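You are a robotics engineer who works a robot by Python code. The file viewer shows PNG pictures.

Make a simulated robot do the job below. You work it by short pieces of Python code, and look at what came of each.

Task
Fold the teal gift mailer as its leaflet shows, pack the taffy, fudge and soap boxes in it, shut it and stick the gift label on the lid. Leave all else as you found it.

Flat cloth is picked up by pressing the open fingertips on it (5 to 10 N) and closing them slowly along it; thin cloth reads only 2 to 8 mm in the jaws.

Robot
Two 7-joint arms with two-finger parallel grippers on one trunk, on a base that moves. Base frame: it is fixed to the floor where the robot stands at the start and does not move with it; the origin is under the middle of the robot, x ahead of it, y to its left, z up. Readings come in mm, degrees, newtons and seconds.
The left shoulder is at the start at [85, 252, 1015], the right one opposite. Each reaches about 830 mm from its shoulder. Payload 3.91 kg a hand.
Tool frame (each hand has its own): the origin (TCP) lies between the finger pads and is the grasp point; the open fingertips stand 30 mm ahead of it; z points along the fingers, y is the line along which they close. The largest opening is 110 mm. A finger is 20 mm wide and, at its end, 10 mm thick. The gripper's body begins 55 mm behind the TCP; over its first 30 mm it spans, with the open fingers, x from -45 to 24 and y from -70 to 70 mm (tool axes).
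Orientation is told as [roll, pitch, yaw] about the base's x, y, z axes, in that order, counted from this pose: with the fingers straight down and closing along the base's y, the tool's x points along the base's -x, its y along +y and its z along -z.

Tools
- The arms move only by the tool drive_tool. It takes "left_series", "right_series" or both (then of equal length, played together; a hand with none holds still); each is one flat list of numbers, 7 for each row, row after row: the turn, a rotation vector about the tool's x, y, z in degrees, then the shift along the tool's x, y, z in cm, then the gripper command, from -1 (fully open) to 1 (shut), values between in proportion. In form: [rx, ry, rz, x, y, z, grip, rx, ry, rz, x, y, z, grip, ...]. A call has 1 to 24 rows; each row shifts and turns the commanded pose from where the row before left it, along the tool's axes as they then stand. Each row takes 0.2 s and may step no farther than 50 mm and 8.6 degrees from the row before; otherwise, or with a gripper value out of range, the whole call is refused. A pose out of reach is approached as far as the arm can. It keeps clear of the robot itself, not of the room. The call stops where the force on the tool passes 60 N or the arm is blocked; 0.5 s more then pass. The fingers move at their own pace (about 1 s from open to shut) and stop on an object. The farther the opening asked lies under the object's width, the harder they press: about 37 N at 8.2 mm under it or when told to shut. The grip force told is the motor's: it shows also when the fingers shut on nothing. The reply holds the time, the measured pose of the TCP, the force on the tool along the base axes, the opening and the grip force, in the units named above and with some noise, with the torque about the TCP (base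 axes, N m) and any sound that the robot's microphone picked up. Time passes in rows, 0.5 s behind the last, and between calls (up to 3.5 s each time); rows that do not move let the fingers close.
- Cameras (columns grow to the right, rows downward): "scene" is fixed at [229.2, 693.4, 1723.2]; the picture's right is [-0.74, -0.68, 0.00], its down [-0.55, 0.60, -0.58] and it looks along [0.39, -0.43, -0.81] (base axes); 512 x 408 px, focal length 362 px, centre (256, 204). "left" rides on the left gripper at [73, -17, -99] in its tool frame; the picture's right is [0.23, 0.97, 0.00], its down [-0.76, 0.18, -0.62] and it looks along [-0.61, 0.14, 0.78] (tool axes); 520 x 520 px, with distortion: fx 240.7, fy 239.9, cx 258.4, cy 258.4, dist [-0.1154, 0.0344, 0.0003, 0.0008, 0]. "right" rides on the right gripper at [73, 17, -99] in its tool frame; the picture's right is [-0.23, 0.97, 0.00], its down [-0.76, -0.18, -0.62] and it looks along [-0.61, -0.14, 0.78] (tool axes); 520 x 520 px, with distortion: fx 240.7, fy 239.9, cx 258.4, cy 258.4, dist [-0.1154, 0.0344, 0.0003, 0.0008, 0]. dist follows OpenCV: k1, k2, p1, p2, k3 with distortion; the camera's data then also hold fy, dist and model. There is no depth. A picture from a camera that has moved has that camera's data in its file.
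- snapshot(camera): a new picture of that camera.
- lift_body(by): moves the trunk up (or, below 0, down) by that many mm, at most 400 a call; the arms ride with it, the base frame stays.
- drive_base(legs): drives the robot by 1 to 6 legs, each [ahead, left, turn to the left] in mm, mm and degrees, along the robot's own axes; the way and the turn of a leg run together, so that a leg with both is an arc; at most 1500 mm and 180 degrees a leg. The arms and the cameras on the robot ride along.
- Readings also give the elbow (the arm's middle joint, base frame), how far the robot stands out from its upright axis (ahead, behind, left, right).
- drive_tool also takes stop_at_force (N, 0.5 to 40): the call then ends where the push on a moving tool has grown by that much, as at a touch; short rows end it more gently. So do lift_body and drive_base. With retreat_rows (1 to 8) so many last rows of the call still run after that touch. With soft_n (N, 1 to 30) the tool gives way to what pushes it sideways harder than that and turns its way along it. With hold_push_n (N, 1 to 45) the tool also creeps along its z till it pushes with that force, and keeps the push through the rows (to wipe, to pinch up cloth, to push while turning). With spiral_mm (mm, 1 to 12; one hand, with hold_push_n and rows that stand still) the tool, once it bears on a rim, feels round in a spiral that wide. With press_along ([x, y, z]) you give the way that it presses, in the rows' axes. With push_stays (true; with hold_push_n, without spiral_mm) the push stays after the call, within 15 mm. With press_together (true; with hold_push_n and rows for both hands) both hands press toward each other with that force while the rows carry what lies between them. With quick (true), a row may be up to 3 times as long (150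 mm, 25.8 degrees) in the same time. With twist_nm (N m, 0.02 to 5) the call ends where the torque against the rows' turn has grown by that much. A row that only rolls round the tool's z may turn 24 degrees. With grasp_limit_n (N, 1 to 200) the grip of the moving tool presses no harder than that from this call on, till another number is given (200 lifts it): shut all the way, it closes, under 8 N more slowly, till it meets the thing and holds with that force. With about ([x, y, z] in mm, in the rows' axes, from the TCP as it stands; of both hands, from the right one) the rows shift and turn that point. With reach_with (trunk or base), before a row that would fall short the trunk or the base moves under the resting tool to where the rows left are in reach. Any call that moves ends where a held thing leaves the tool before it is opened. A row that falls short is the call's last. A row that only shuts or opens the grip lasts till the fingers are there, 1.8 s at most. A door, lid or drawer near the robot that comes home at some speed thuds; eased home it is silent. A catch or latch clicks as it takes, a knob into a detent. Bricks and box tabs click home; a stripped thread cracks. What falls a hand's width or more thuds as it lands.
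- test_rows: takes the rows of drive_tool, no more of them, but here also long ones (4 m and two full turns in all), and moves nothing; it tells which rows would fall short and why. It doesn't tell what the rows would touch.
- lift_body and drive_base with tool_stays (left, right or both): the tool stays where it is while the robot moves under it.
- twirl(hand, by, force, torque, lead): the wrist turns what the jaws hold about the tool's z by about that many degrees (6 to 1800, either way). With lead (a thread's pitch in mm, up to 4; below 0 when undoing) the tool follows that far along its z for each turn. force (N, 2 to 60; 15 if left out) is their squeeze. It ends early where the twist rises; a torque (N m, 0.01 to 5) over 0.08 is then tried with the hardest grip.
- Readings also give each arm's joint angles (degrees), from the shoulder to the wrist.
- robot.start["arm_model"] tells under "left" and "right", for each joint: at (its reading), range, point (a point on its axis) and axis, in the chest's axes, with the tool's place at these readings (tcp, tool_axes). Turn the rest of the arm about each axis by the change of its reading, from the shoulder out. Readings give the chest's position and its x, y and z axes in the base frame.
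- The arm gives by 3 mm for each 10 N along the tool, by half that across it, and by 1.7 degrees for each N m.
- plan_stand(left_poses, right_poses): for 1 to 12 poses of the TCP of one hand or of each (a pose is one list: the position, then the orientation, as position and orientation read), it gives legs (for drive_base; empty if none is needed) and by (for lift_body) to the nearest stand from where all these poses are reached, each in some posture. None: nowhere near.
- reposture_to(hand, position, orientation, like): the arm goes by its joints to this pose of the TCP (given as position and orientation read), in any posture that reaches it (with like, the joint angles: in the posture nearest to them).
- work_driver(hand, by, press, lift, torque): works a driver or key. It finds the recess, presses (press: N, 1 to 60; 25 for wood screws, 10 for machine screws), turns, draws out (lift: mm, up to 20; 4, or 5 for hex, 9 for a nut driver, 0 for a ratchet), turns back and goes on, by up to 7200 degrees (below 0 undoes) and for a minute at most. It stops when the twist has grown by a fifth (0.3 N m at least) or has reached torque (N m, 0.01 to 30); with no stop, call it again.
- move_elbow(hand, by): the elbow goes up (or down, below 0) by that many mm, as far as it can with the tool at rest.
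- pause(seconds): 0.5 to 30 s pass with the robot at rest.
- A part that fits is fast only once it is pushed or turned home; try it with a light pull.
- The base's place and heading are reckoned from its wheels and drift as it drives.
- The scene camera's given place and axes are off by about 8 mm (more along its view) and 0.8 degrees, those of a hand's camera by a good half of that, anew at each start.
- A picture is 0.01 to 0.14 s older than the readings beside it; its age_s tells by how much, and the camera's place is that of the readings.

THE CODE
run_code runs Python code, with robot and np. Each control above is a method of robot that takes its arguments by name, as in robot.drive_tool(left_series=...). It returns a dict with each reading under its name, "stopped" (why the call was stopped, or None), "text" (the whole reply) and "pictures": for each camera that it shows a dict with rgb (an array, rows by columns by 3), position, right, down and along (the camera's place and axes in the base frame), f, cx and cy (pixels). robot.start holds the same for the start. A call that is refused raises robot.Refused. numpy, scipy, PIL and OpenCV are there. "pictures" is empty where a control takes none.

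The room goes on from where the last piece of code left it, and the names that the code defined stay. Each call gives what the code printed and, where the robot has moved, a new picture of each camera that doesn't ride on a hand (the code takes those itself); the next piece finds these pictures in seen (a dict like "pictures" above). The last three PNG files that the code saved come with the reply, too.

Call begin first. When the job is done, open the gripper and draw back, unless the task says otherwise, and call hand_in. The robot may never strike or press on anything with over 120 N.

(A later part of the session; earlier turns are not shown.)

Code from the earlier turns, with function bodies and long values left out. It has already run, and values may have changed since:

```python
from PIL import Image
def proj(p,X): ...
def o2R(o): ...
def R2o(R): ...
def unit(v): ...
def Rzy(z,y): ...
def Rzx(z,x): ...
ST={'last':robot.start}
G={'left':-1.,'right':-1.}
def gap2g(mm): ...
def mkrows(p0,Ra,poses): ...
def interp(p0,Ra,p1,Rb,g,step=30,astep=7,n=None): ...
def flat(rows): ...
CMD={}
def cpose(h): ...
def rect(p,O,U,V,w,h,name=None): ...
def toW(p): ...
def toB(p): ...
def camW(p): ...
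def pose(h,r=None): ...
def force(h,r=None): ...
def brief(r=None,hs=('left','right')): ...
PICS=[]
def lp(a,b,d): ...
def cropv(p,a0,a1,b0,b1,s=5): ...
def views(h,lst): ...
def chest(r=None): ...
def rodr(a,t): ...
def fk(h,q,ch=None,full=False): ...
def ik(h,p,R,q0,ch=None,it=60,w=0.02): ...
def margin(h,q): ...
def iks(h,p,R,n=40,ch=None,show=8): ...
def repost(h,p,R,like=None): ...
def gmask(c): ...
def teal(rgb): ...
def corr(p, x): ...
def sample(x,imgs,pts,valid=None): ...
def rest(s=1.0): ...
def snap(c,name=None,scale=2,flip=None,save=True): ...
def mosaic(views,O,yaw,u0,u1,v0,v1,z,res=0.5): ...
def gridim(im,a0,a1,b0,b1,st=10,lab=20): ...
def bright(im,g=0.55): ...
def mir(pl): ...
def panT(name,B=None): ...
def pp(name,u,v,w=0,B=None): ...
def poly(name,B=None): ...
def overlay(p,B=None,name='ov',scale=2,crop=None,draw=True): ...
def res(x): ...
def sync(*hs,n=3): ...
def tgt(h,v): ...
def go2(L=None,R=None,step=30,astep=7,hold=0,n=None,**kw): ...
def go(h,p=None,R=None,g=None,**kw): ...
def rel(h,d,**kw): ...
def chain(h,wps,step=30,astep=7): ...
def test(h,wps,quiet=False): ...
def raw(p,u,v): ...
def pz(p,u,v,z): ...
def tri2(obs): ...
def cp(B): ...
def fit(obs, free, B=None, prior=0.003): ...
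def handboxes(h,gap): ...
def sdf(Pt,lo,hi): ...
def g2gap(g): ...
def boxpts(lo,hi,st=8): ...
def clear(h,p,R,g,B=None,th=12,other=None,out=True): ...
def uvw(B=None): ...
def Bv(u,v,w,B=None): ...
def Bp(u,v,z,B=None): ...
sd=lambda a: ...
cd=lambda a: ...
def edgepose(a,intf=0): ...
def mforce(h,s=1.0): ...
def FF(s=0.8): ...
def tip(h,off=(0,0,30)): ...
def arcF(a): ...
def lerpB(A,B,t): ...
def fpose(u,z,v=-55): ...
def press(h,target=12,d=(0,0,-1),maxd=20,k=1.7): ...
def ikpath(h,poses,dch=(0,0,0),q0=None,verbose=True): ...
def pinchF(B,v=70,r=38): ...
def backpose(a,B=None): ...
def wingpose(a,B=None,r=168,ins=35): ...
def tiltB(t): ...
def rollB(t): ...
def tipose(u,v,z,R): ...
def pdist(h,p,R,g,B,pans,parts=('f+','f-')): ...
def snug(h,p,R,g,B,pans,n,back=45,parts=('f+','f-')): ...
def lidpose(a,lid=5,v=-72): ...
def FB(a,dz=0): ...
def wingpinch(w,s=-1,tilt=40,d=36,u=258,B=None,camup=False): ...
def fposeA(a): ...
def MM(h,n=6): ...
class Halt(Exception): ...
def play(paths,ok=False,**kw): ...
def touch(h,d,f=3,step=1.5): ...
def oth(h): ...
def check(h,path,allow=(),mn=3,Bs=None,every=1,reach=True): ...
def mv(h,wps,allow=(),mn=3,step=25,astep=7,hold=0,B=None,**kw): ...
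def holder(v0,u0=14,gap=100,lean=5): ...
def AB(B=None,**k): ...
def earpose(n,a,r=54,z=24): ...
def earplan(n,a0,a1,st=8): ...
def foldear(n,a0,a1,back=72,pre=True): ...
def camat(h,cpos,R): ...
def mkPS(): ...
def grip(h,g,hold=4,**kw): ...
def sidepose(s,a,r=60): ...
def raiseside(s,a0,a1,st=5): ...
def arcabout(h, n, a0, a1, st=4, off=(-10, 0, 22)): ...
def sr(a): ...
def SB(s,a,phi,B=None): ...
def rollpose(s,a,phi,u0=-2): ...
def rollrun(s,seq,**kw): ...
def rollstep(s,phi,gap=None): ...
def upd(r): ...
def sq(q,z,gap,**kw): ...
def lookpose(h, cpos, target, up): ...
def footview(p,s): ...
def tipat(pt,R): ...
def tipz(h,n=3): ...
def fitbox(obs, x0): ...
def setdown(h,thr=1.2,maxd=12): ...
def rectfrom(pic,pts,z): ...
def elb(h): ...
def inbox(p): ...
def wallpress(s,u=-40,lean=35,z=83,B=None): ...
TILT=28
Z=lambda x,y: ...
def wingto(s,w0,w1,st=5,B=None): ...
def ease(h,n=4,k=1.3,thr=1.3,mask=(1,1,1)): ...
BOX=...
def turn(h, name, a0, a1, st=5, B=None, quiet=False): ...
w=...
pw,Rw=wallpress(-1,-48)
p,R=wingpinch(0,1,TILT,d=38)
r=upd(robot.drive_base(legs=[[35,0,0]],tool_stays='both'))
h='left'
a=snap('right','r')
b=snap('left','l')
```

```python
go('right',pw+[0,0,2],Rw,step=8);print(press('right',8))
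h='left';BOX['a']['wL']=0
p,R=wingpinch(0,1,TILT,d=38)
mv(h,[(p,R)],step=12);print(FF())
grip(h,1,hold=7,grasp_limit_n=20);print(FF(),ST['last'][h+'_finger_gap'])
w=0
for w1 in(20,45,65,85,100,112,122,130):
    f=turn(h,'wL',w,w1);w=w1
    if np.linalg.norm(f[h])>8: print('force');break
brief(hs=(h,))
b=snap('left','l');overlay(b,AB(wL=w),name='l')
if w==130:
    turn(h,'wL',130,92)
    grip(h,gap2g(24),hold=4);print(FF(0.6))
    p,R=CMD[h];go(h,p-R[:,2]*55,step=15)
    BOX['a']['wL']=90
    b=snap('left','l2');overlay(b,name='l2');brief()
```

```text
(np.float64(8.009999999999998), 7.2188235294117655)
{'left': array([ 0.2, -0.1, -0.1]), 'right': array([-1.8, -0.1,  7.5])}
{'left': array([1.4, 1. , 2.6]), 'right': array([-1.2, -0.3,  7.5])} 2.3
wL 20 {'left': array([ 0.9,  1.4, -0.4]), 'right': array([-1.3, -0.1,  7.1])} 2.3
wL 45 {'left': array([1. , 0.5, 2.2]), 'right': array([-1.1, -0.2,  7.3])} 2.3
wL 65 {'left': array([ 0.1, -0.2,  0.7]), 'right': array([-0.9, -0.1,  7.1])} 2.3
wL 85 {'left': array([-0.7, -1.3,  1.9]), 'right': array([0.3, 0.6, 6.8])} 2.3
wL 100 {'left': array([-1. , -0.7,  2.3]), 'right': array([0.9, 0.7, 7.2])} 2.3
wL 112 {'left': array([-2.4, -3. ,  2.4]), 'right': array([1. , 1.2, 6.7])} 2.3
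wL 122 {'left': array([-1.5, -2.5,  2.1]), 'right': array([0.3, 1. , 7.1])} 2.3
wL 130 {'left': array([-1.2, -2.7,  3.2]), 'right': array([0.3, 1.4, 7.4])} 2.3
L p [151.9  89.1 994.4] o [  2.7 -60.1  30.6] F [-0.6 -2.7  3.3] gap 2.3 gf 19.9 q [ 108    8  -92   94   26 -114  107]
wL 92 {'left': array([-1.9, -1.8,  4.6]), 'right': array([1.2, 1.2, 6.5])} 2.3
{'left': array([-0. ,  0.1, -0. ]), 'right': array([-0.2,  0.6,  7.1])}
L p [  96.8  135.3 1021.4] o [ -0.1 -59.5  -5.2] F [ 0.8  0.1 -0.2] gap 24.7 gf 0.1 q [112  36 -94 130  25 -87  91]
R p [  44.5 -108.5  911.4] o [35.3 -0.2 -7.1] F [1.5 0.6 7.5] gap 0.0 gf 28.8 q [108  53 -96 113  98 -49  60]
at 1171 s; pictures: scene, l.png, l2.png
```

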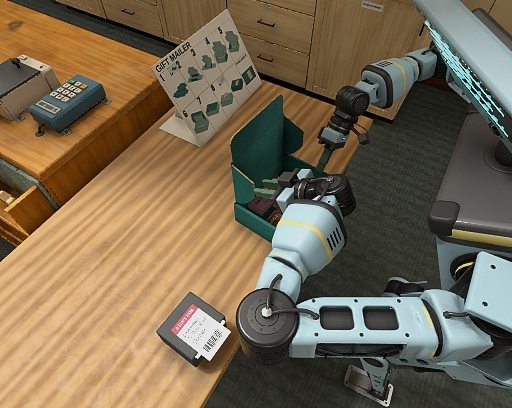

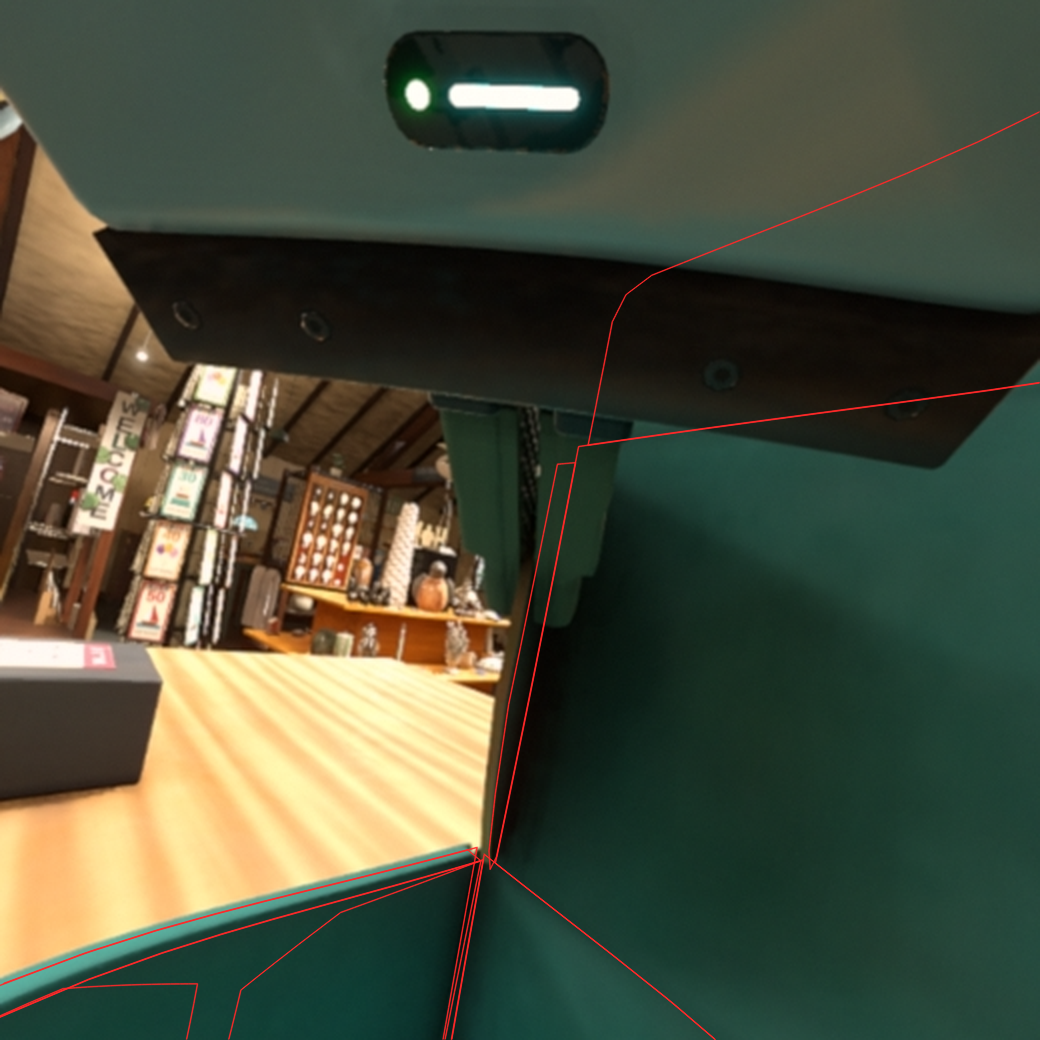

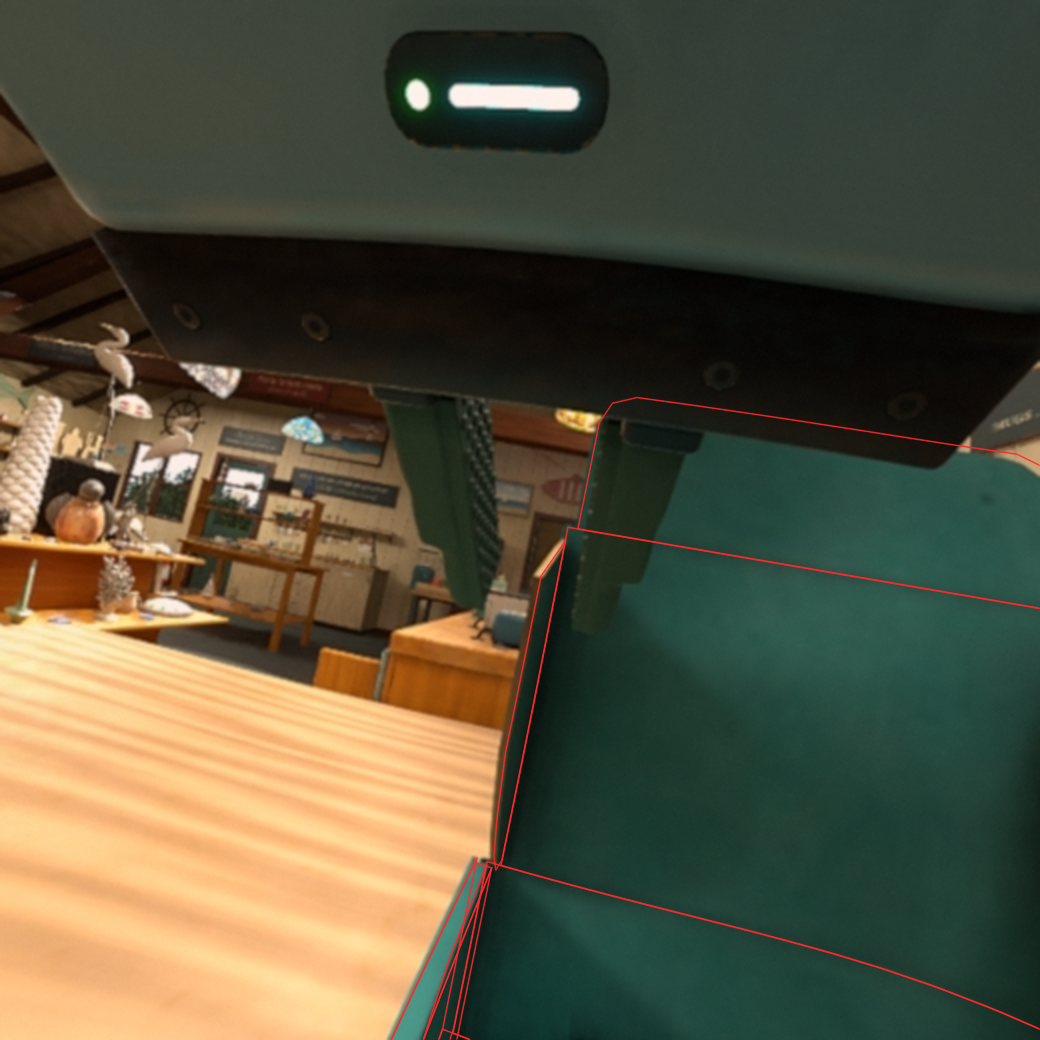

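```python
pr=[p for p in PICS if p['cam']=='right'][-3];print(pr['id'],inbox(pr['position']),inbox(b['position']))
im=overlay(b,name=None,scale=6,draw=False)[1500:2900,1300:1800];im2=overlay(pr,name=None,scale=6,draw=False)[1500:2900,1440:1940]
Image.fromarray(bright(np.hstack([im,im2]),0.7)).save('z.png')
```

```text
151 [-68. -34. 181.] [-145.   98.  205.]
at 1171 s; pictures: z.png
```

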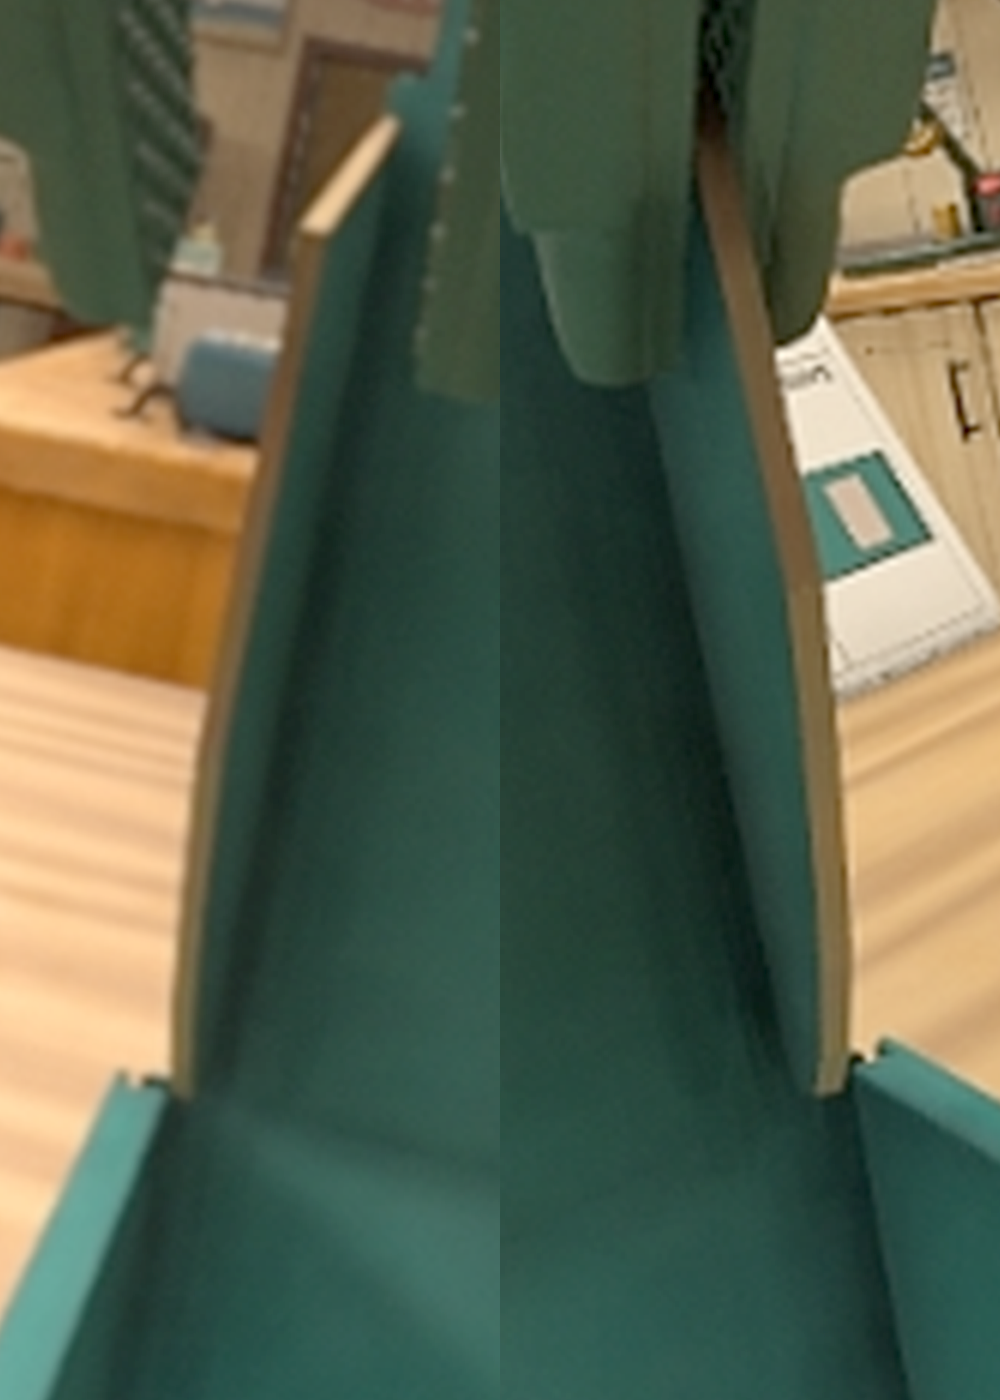

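```python
def tuckpinch(th,s=1,v=50,tilt=35,r=40,camout=True,B=None):
    C=AB(B,tuck=th);R,t=panT('tuck',C)
    z=-R[:,0]*cd(tilt)-R[:,1]*s*sd(tilt);Rt=Rzx(z,R[:,1]*s*(1 if camout else -1))
    return pp('tuck',321+r,s*v,0,C)-z*30,Rt
h='left'
for tilt in(20,35,50):
    for co in(True,False):
        ws=[0,20,40,60,80,102]
        p,R=tuckpinch(0,1,50,tilt,camout=co)
        wps=[(Bp(-30,200,300),CMD[h][1]),(p-R[:,2]*50,R)]+[tuckpinch(w,1,50,tilt,camout=co) for w in ws]
        rows=mkrows(*CMD[h],[(p,R,G[h]) for p,R in wps]);t=robot.test_rows(**{h+'_series':flat(rows)})['text']
        cl={}
        for w,(p,R) in zip(ws,wps[2:]):
            cl.update({k:v for k,v in clear(h,p,R,gap2g(3),AB(tuck=w),out=False,other=oth(h)).items() if not k.endswith('tuck') or k[0]!='f'})
        print(h,tilt,co,t[:170],cl)
```

```text
left 20 True every row is in reach {}
left 20 False every row is in reach {}
left 35 True every row is in reach {'body/wL': 7.8}
left 35 False every row is in reach {'body/wL': 6.9}
left 50 True every row is in reach {'f-/wL': 4.4, 'body/wL': 2.3}
left 50 False every row is in reach {'f+/wL': 4.4, 'body/wL': 2.3}
at 1171 s; pictures: scene
```

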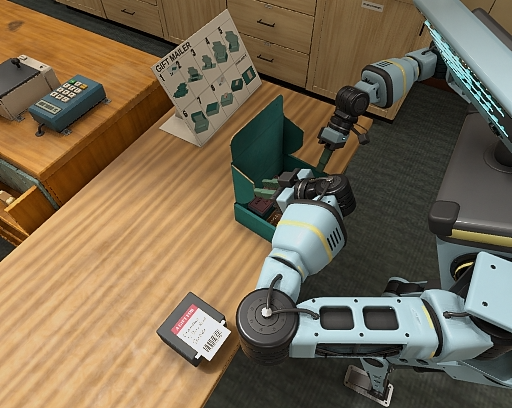

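```python
h='left';grip(h,gap2g(34),hold=2)
p,R=tuckpinch(0,1,45,20)
mv(h,[(Bp(-40,150,300),None),(Bp(0,100,385),o2R([-15,-30,-50])),(p-R[:,2]*50,R)])
sync(h)
b=snap('left','l');overlay(b,name='l');brief()
```

```text
L p [ 209.6   81.1 1156. ] o [ -2.7 -19.9 -96.1] F [ 1.4  0.4 -0.2] gap 34.6 gf 0.0 q [ 129    2  -75   32  104 -102  -60]
R p [  44.7 -108.5  907.9] o [35.   0.  -6.9] F [0.2 1.4 1.3] gap 0.0 gf 28.9 q [108  53 -96 113  98 -49  60]
at 1178 s; pictures: scene, l.png
```

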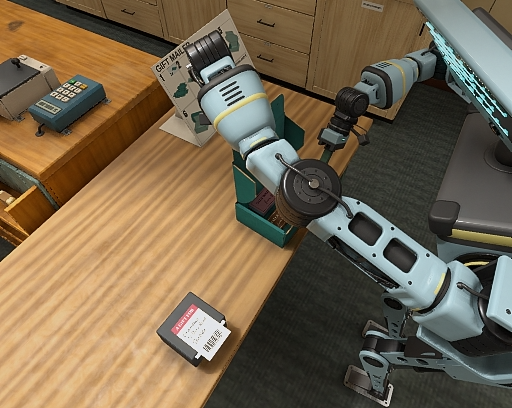

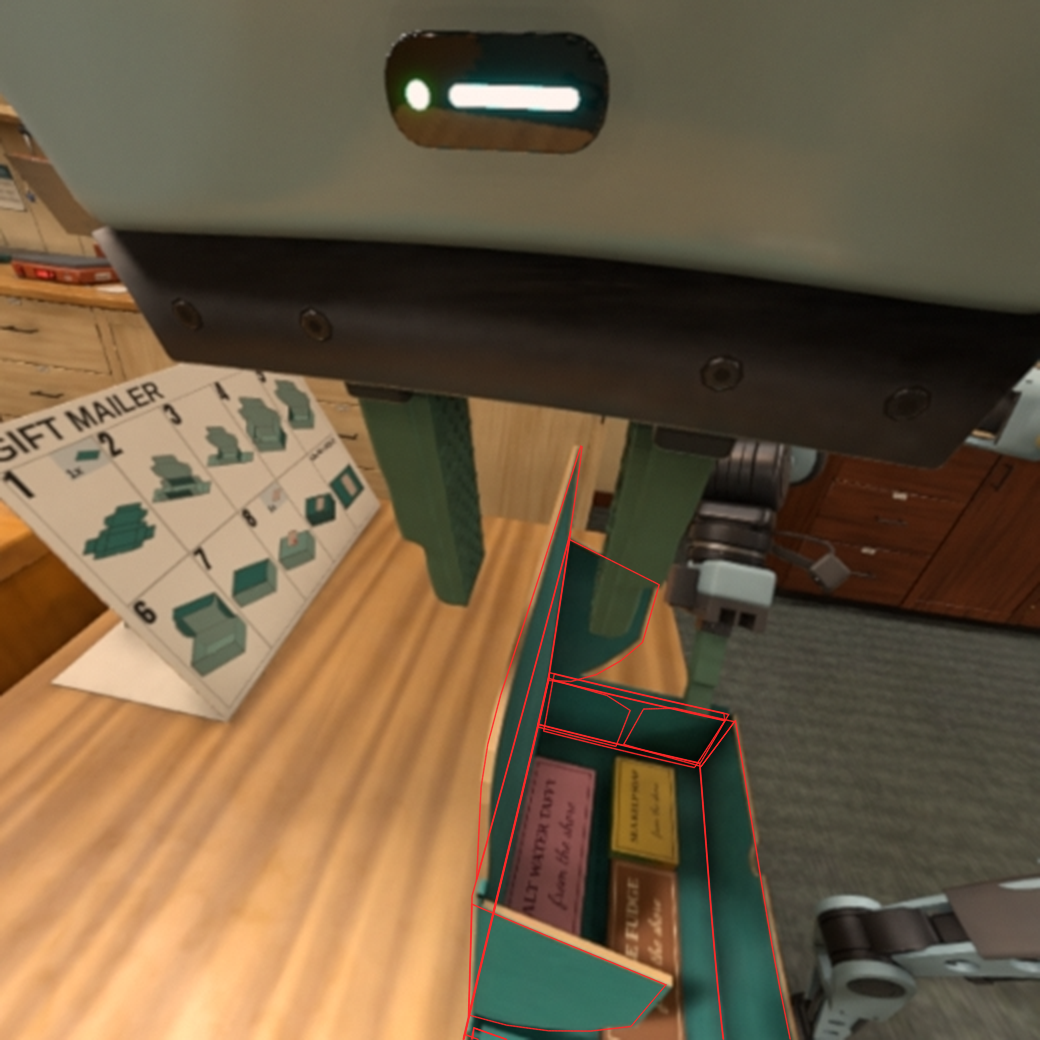

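```python
print(FF(1),CMD['right'][0],pose('right')[0],pw,chest()[0]);a=snap('right','r');overlay(a,name='r')
```

```text
{'left': array([0.2, 0.1, 0. ]), 'right': array([-0.2,  1.3,  1.1])} [  44.8 -108.3  908.1] [  44.7 -108.5  907.9] [  44.8 -108.3  913.3] [-381.4   35.  1160.4]
at 1179 s; pictures: scene, r.png
```

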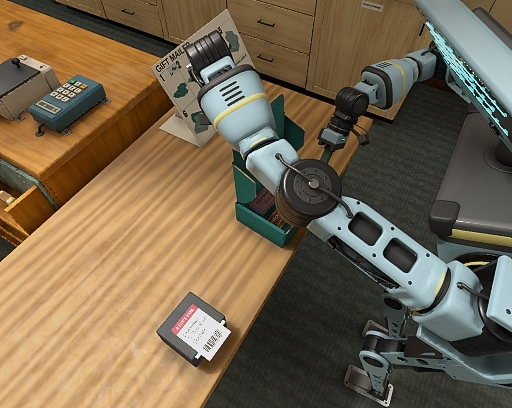

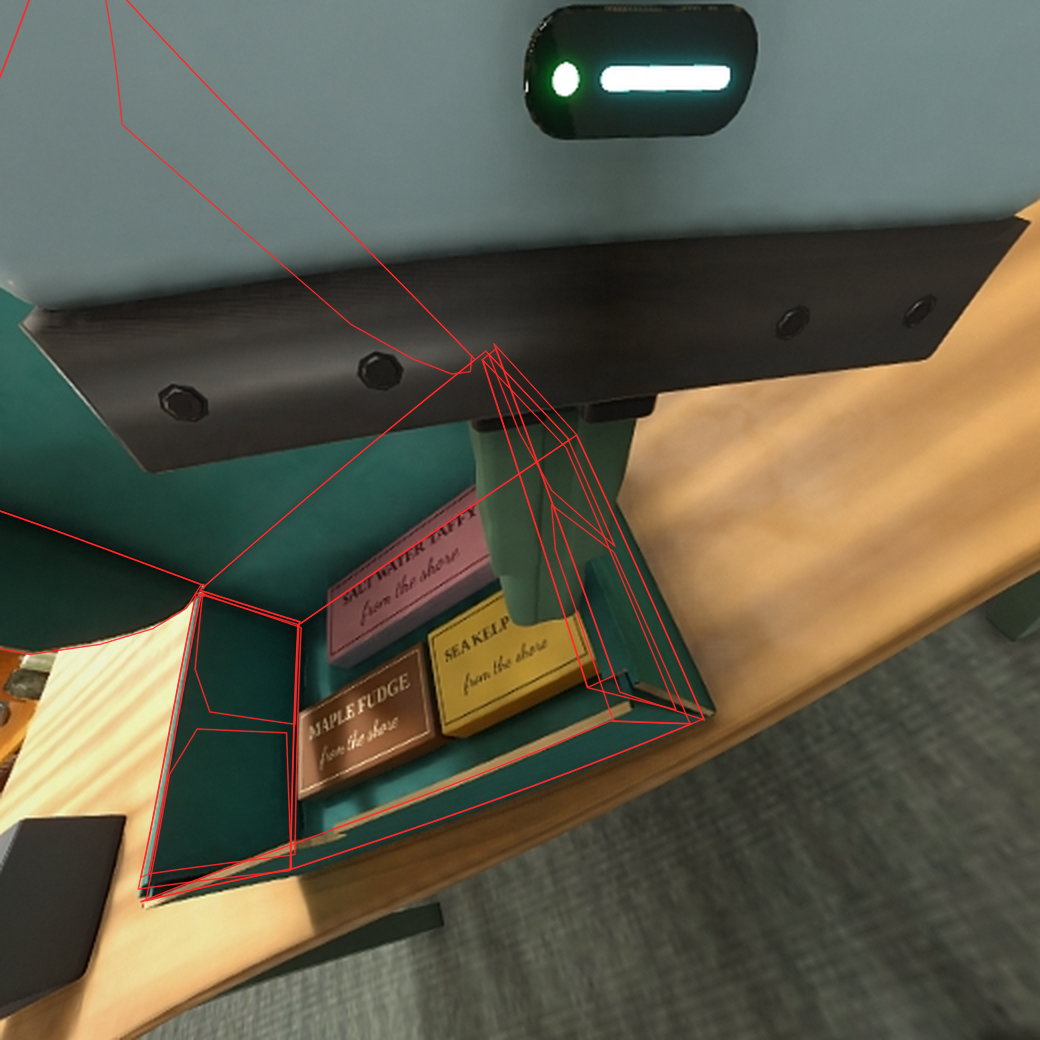

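```python
h='right'
rel(h,[0,0,35]);grip(h,gap2g(34),hold=3)
def wallpinch(s,u=-48,z=55,lean=10,B=None):
    R=uvw(B)@o2R([0,-lean,0]);return tipat(Bp(u,s*124.5,z,B),R),R
pw,Rw=wallpinch(-1)
mv(h,[(pw+[0,0,60],Rw)]);sync(h)
a=snap('right','r');b=snap('left','l')
```

```text
at 1184 s; pictures: scene, r.png, l.png
```

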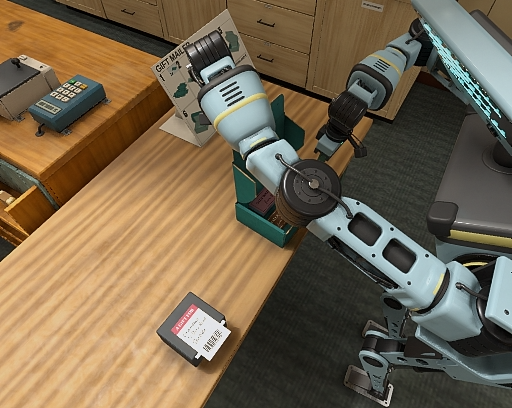

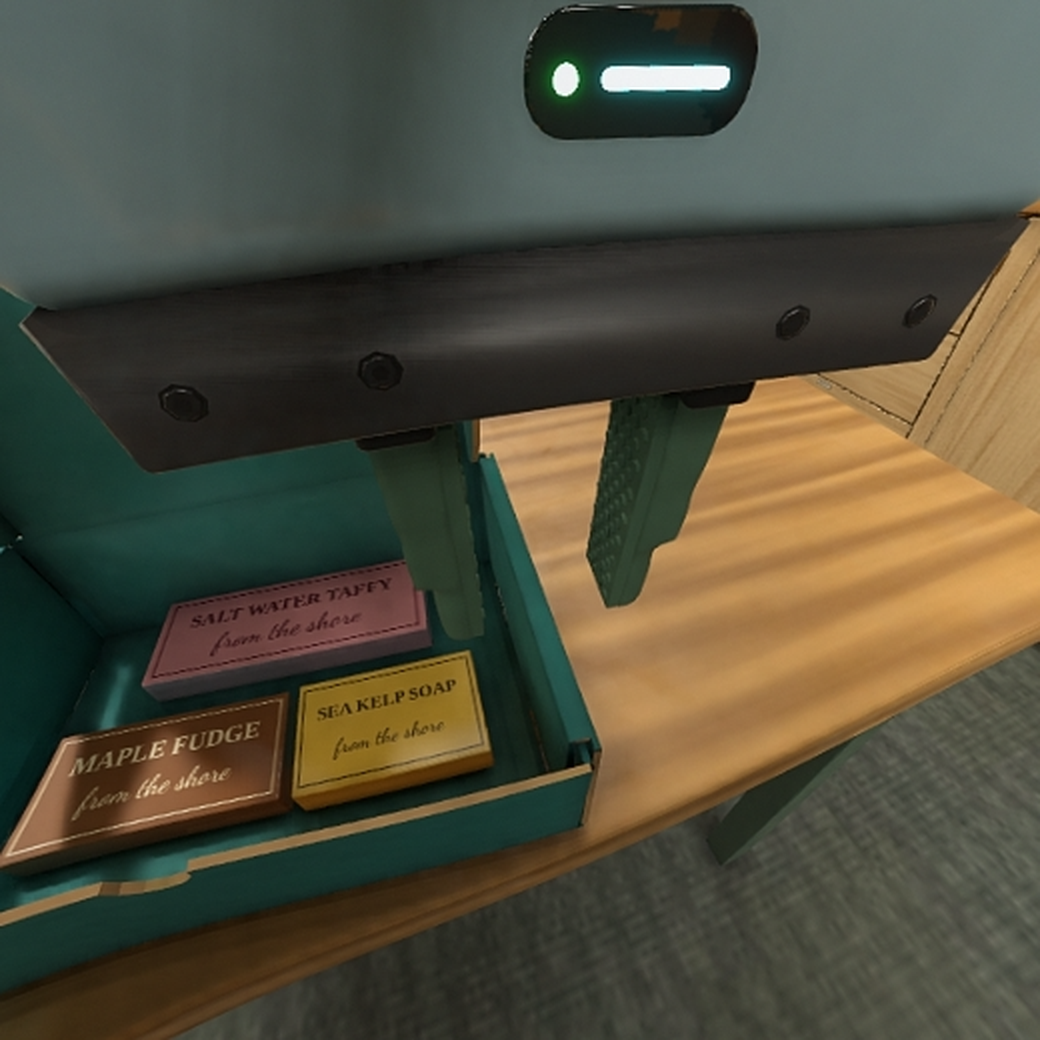

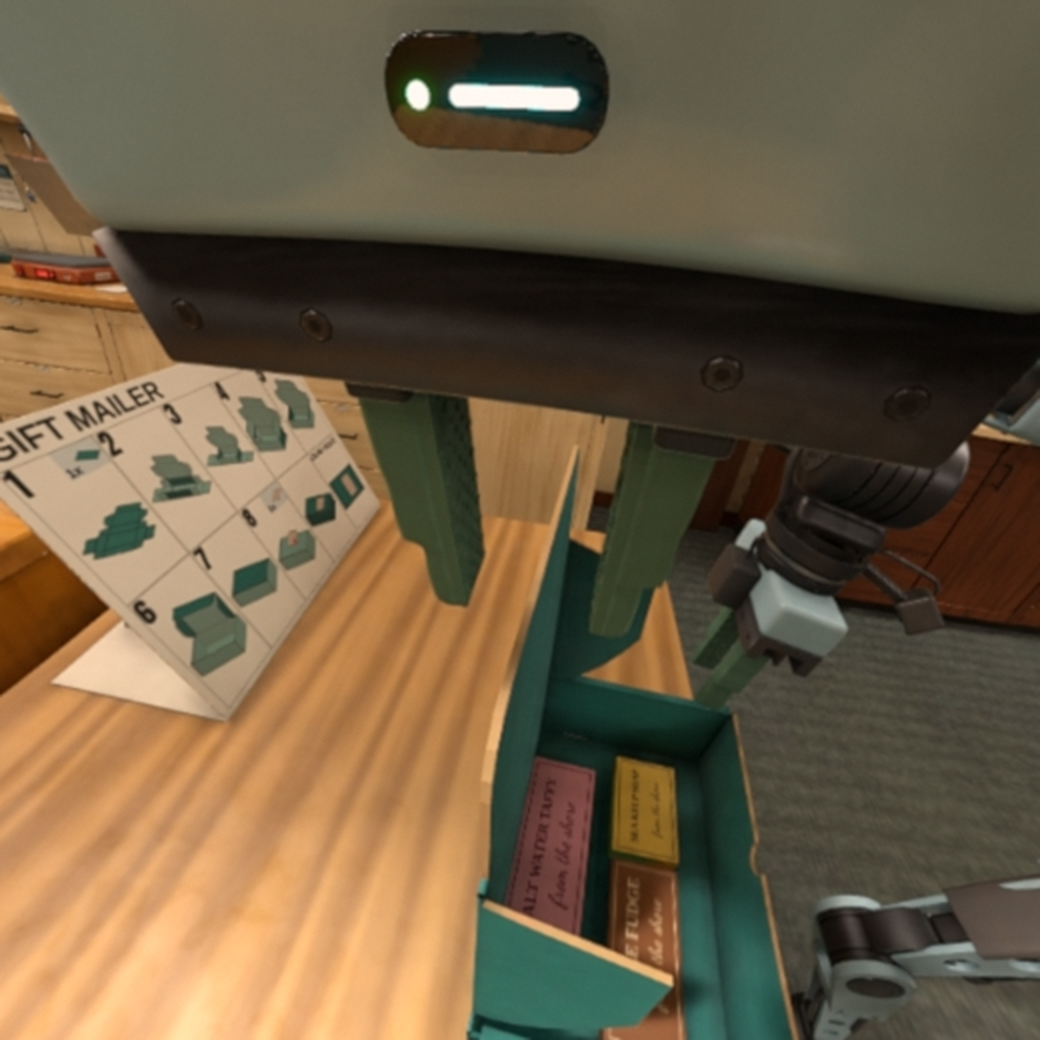

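```python
BOX=fit([(a,'SR',82.5,-207,493,455,-1.5),(a,'SR',-82.5,-207,602,749,-1.5),(a,'F',-160.5,-123.5,591,767,0),(a,'floor',-82.5,-130,587,826,-1.5),(a,'floor',80.5,119,103,637,1.5),
 (b,'wL',289,187,671,981,0),(b,'wL',314,117,484,903,0),(b,'F',-160.5,-123.5,735,715,0),(b,'tuck',395,94,493,742,0),(b,'tuck',395,-94,577,448,0),(b,'wL',230,187,640,1022,-1.5)],['x','y','yaw','F','lid','tuck'],prior=0.02)
overlay(a,name='r');overlay(b,name='l')
```

```text
{'x': 103.5, 'y': 16.9, 'yaw': -4.3, 'F': 85.9, 'lid': -6.0, 'tuck': 5.4} res [ 4.4 -0.6  1.2  0.9  2.9 -1.4  0.8  1.4  2.5 -3.9 -2.1  0.6  5.9 -5.1  1.1  0.5 -5.9 18.5  4.2  1.2 -3.7 -3.7]
at 1184 s; pictures: r.png, l.png
```

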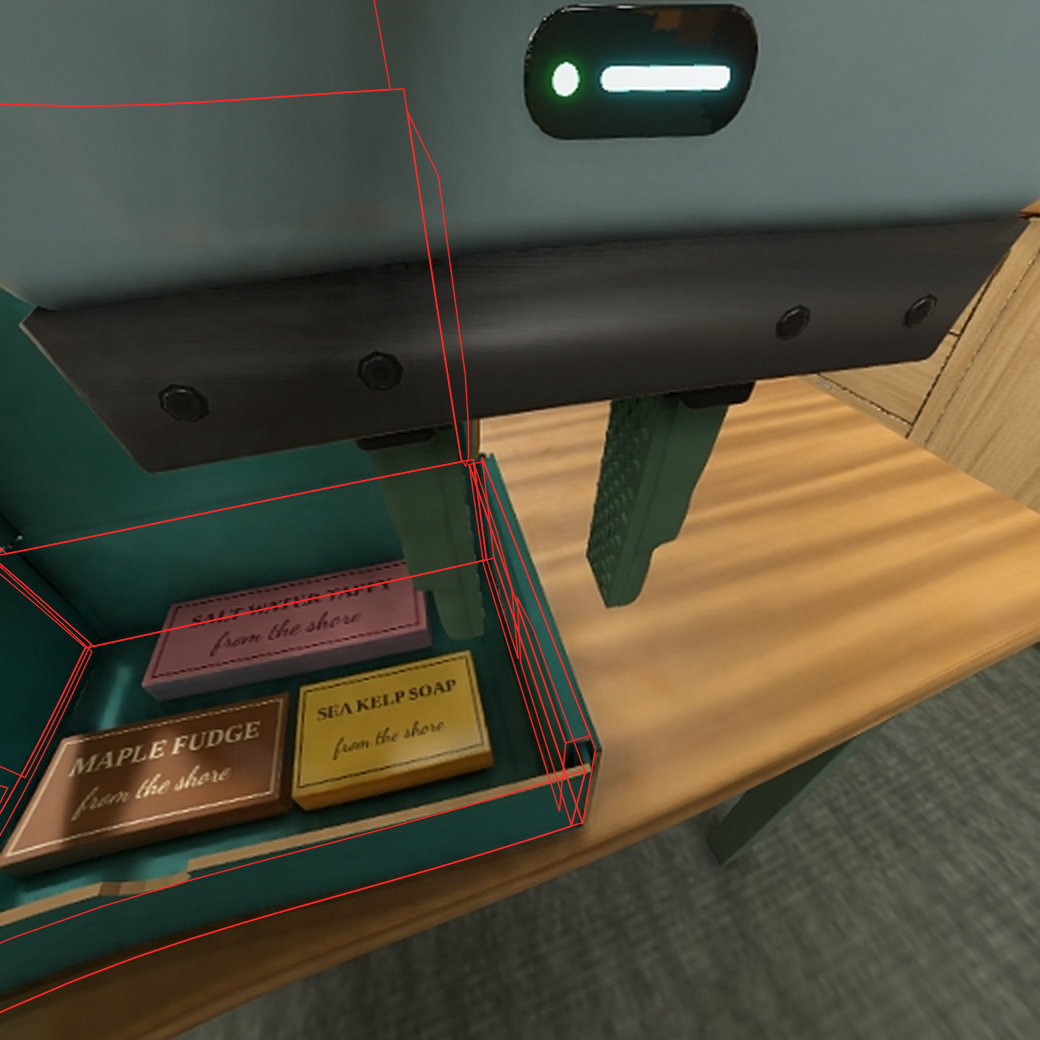

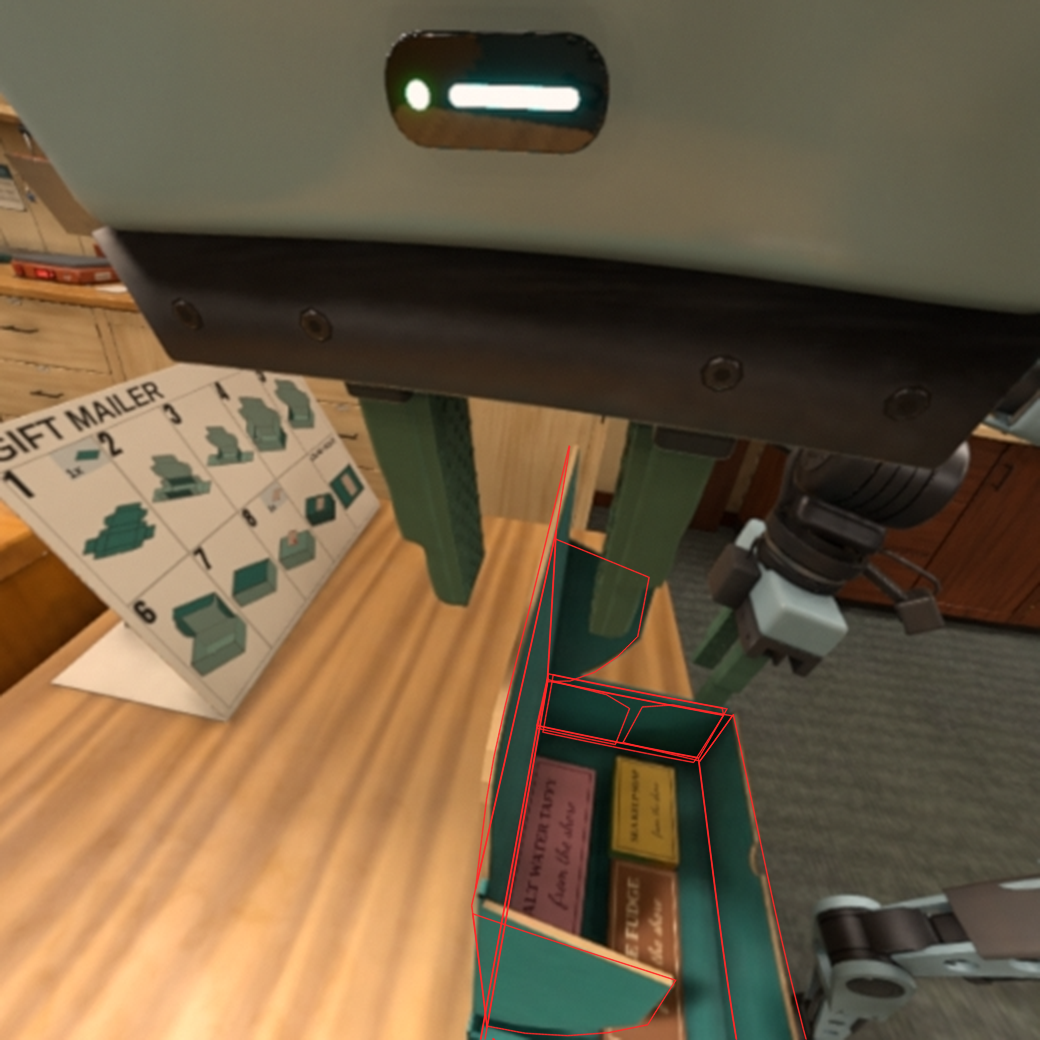

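```python
BOX=fit([(a,'SR',82.5,-207,493,455,-1.5),(a,'SR',-82.5,-207,602,749,-1.5),(a,'F',-160.5,-123.5,591,767,0),(a,'floor',-82.5,-130,587,826,-1.5),(a,'floor',80.5,119,103,637,1.5),
 (b,'wL',289,187,671,981,0),(b,'wL',314,117,484,903,0),(b,'F',-160.5,-123.5,735,715,0),(b,'tuck',390,106,493,742,0),(b,'tuck',395,-94,577,448,0),(b,'wL',230,187,640,1022,-1.5)],['x','y','yaw','F','lid','tuck'],AB(lid=-2,tuck=0),prior=0.02)
overlay(a,name='r');overlay(b,name='l')
```

```text
{'x': 105.4, 'y': 15.0, 'yaw': -5.4, 'F': 86.2, 'lid': -3.6, 'tuck': 0.2} res [ 1.3 -0.3  0.7  0.2  2.9 -1.3  0.5  0.8 -1.6 -0.4 -2.7  3.2  1.3  0.4  1.1  0.5 -0.8  0.2  1.3  2.2 -1.3 -0.5]
at 1184 s; pictures: r.png, l.png
```

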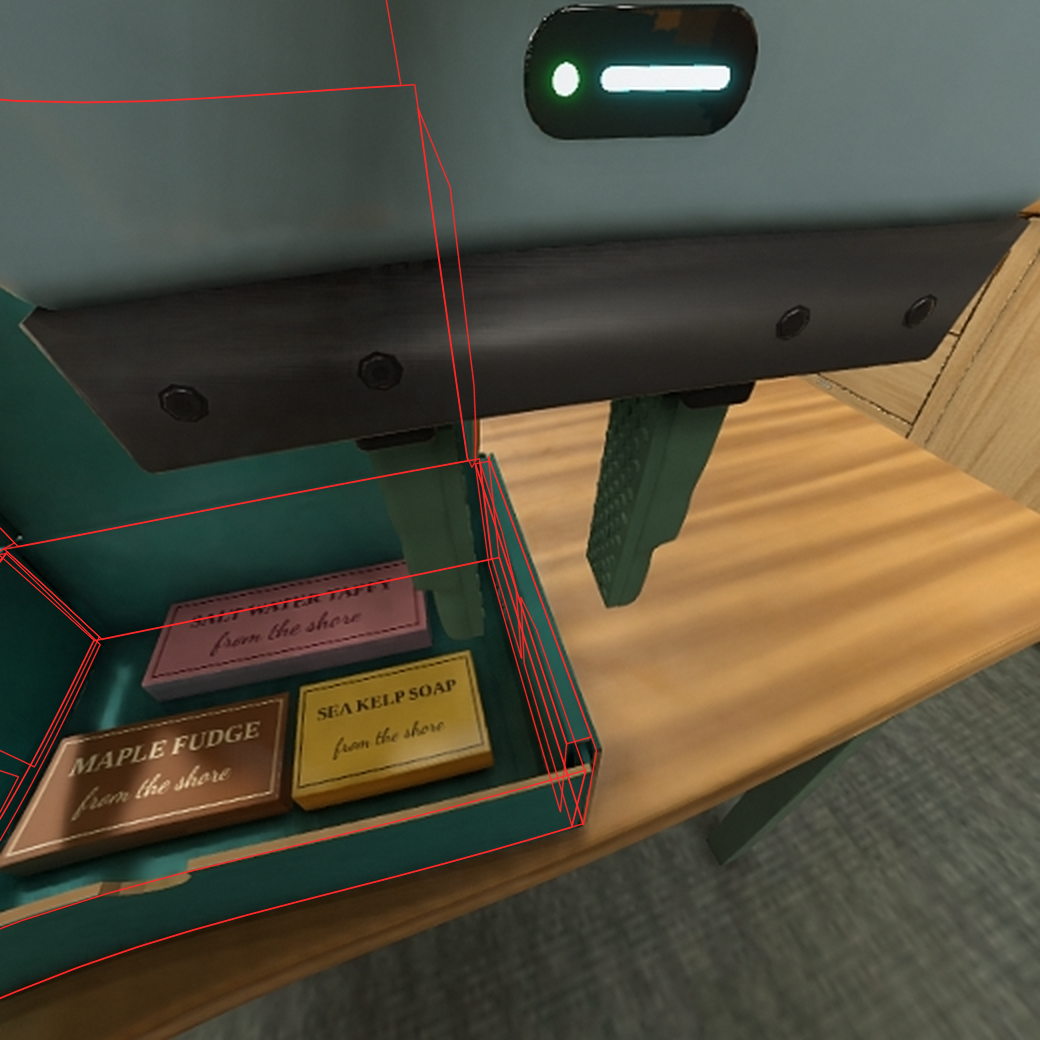

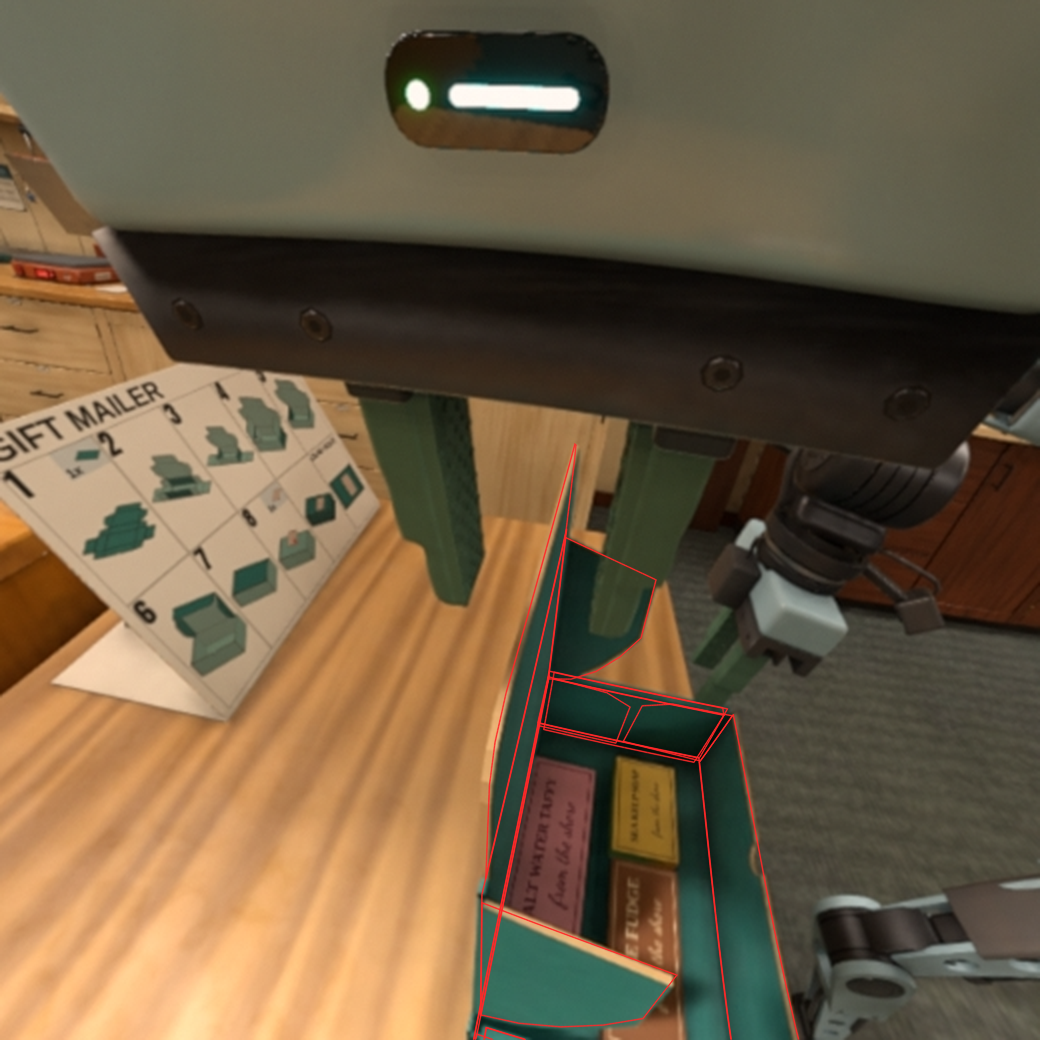

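```python
pw,Rw=wallpinch(-1)
mv('right',[(pw+[0,0,45],Rw),(pw,Rw)],step=15)
grip('right',1,hold=6,grasp_limit_n=15);print(FF(),ST['last']['right_finger_gap'])
h='left';p,R=tuckpinch(0,1,45,20)
print([(w,{k:v for k,v in clear(h,*tuckpinch(w,1,45,20),gap2g(3),AB(tuck=w),out=False,other=oth(h)).items() if not(k[0]=='f' and k.endswith('tuck'))}) for w in(60,80,102)],clear('right',*CMD['right'],gap2g(10),AB(tuck=100),out=False))
mv(h,[(p-R[:,2]*45,R),(p,R)],step=12)
assert test(h,[tuckpinch(x,1,45,20) for x in (20,40,60,80,102,85,68)])
grip(h,1,hold=7,grasp_limit_n=20);print(FF(),ST['last'][h+'_finger_gap'])
w=0
for w1 in(15,35,55,75,90,100):
    f=turn(h,'tuck',w,w1);w=w1
    if np.linalg.norm(f[h])>9: print('force');break
b=snap('left','l');overlay(b,AB(tuck=w),name='l');a=snap('right','r');overlay(a,AB(tuck=w),name='r');brief()
```

```text
{'left': array([-0.1,  0.2,  0. ]), 'right': array([-0.2, -0.4, -0.3])} 9.2
[(60, {}), (80, {}), (102, {})] {'f+/eFR': 2.5, 'f-/eFR': 4.5, 'f+/SR': 7.5, 'f-/SR': -0.5, 'f+/PR': -0.5, 'f-/PR': -0.5, 'f+/IR': -0.5, 'f-/IR': 7.5}
left every row is in reach
{'left': array([0.2, 0.2, 0.2]), 'right': array([-0.2, -0.7,  0.2])} 2.2
tuck 15 {'left': array([-0.7,  0.4,  0.3]), 'right': array([ 1. , -0.1,  0. ])} 2.2
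tuck 35 {'left': array([-1.8, -0.5,  0.9]), 'right': array([ 1.9,  0.8, -0.1])} 2.6
tuck 55 {'left': array([-1.6, -0.9,  1.2]), 'right': array([ 2.1,  0.9, -0.3])} 2.4
tuck 75 {'left': array([-1.5, -2.5,  2.4]), 'right': array([2.1, 2.4, 0.1])} 2.4
tuck 90 {'left': array([-1.2, -1.9,  0.7]), 'right': array([ 2.3,  1.9, -0.2])} 2.4
tuck 100 {'left': array([-1.2, -3.5,  1. ]), 'right': array([1.6, 2.6, 0.7])} 2.4
L p [ 134.3   68.  1033.2] o [  95.8    1.8 -115.6] F [-1.  -4.2  0.4] gap 2.4 gf 18.8 q [ 97  35 -94 119 -30 -60   7]
R p [  39.5 -102.4  885.2] o [  0.2 -10.   -5.7] F [ 0.9  2.2 -0.1] gap 9.2 gf 19.1 q [ 120   35 -108  115   76  -74   89]
at 1204 s; pictures: scene, l.png, r.png
```

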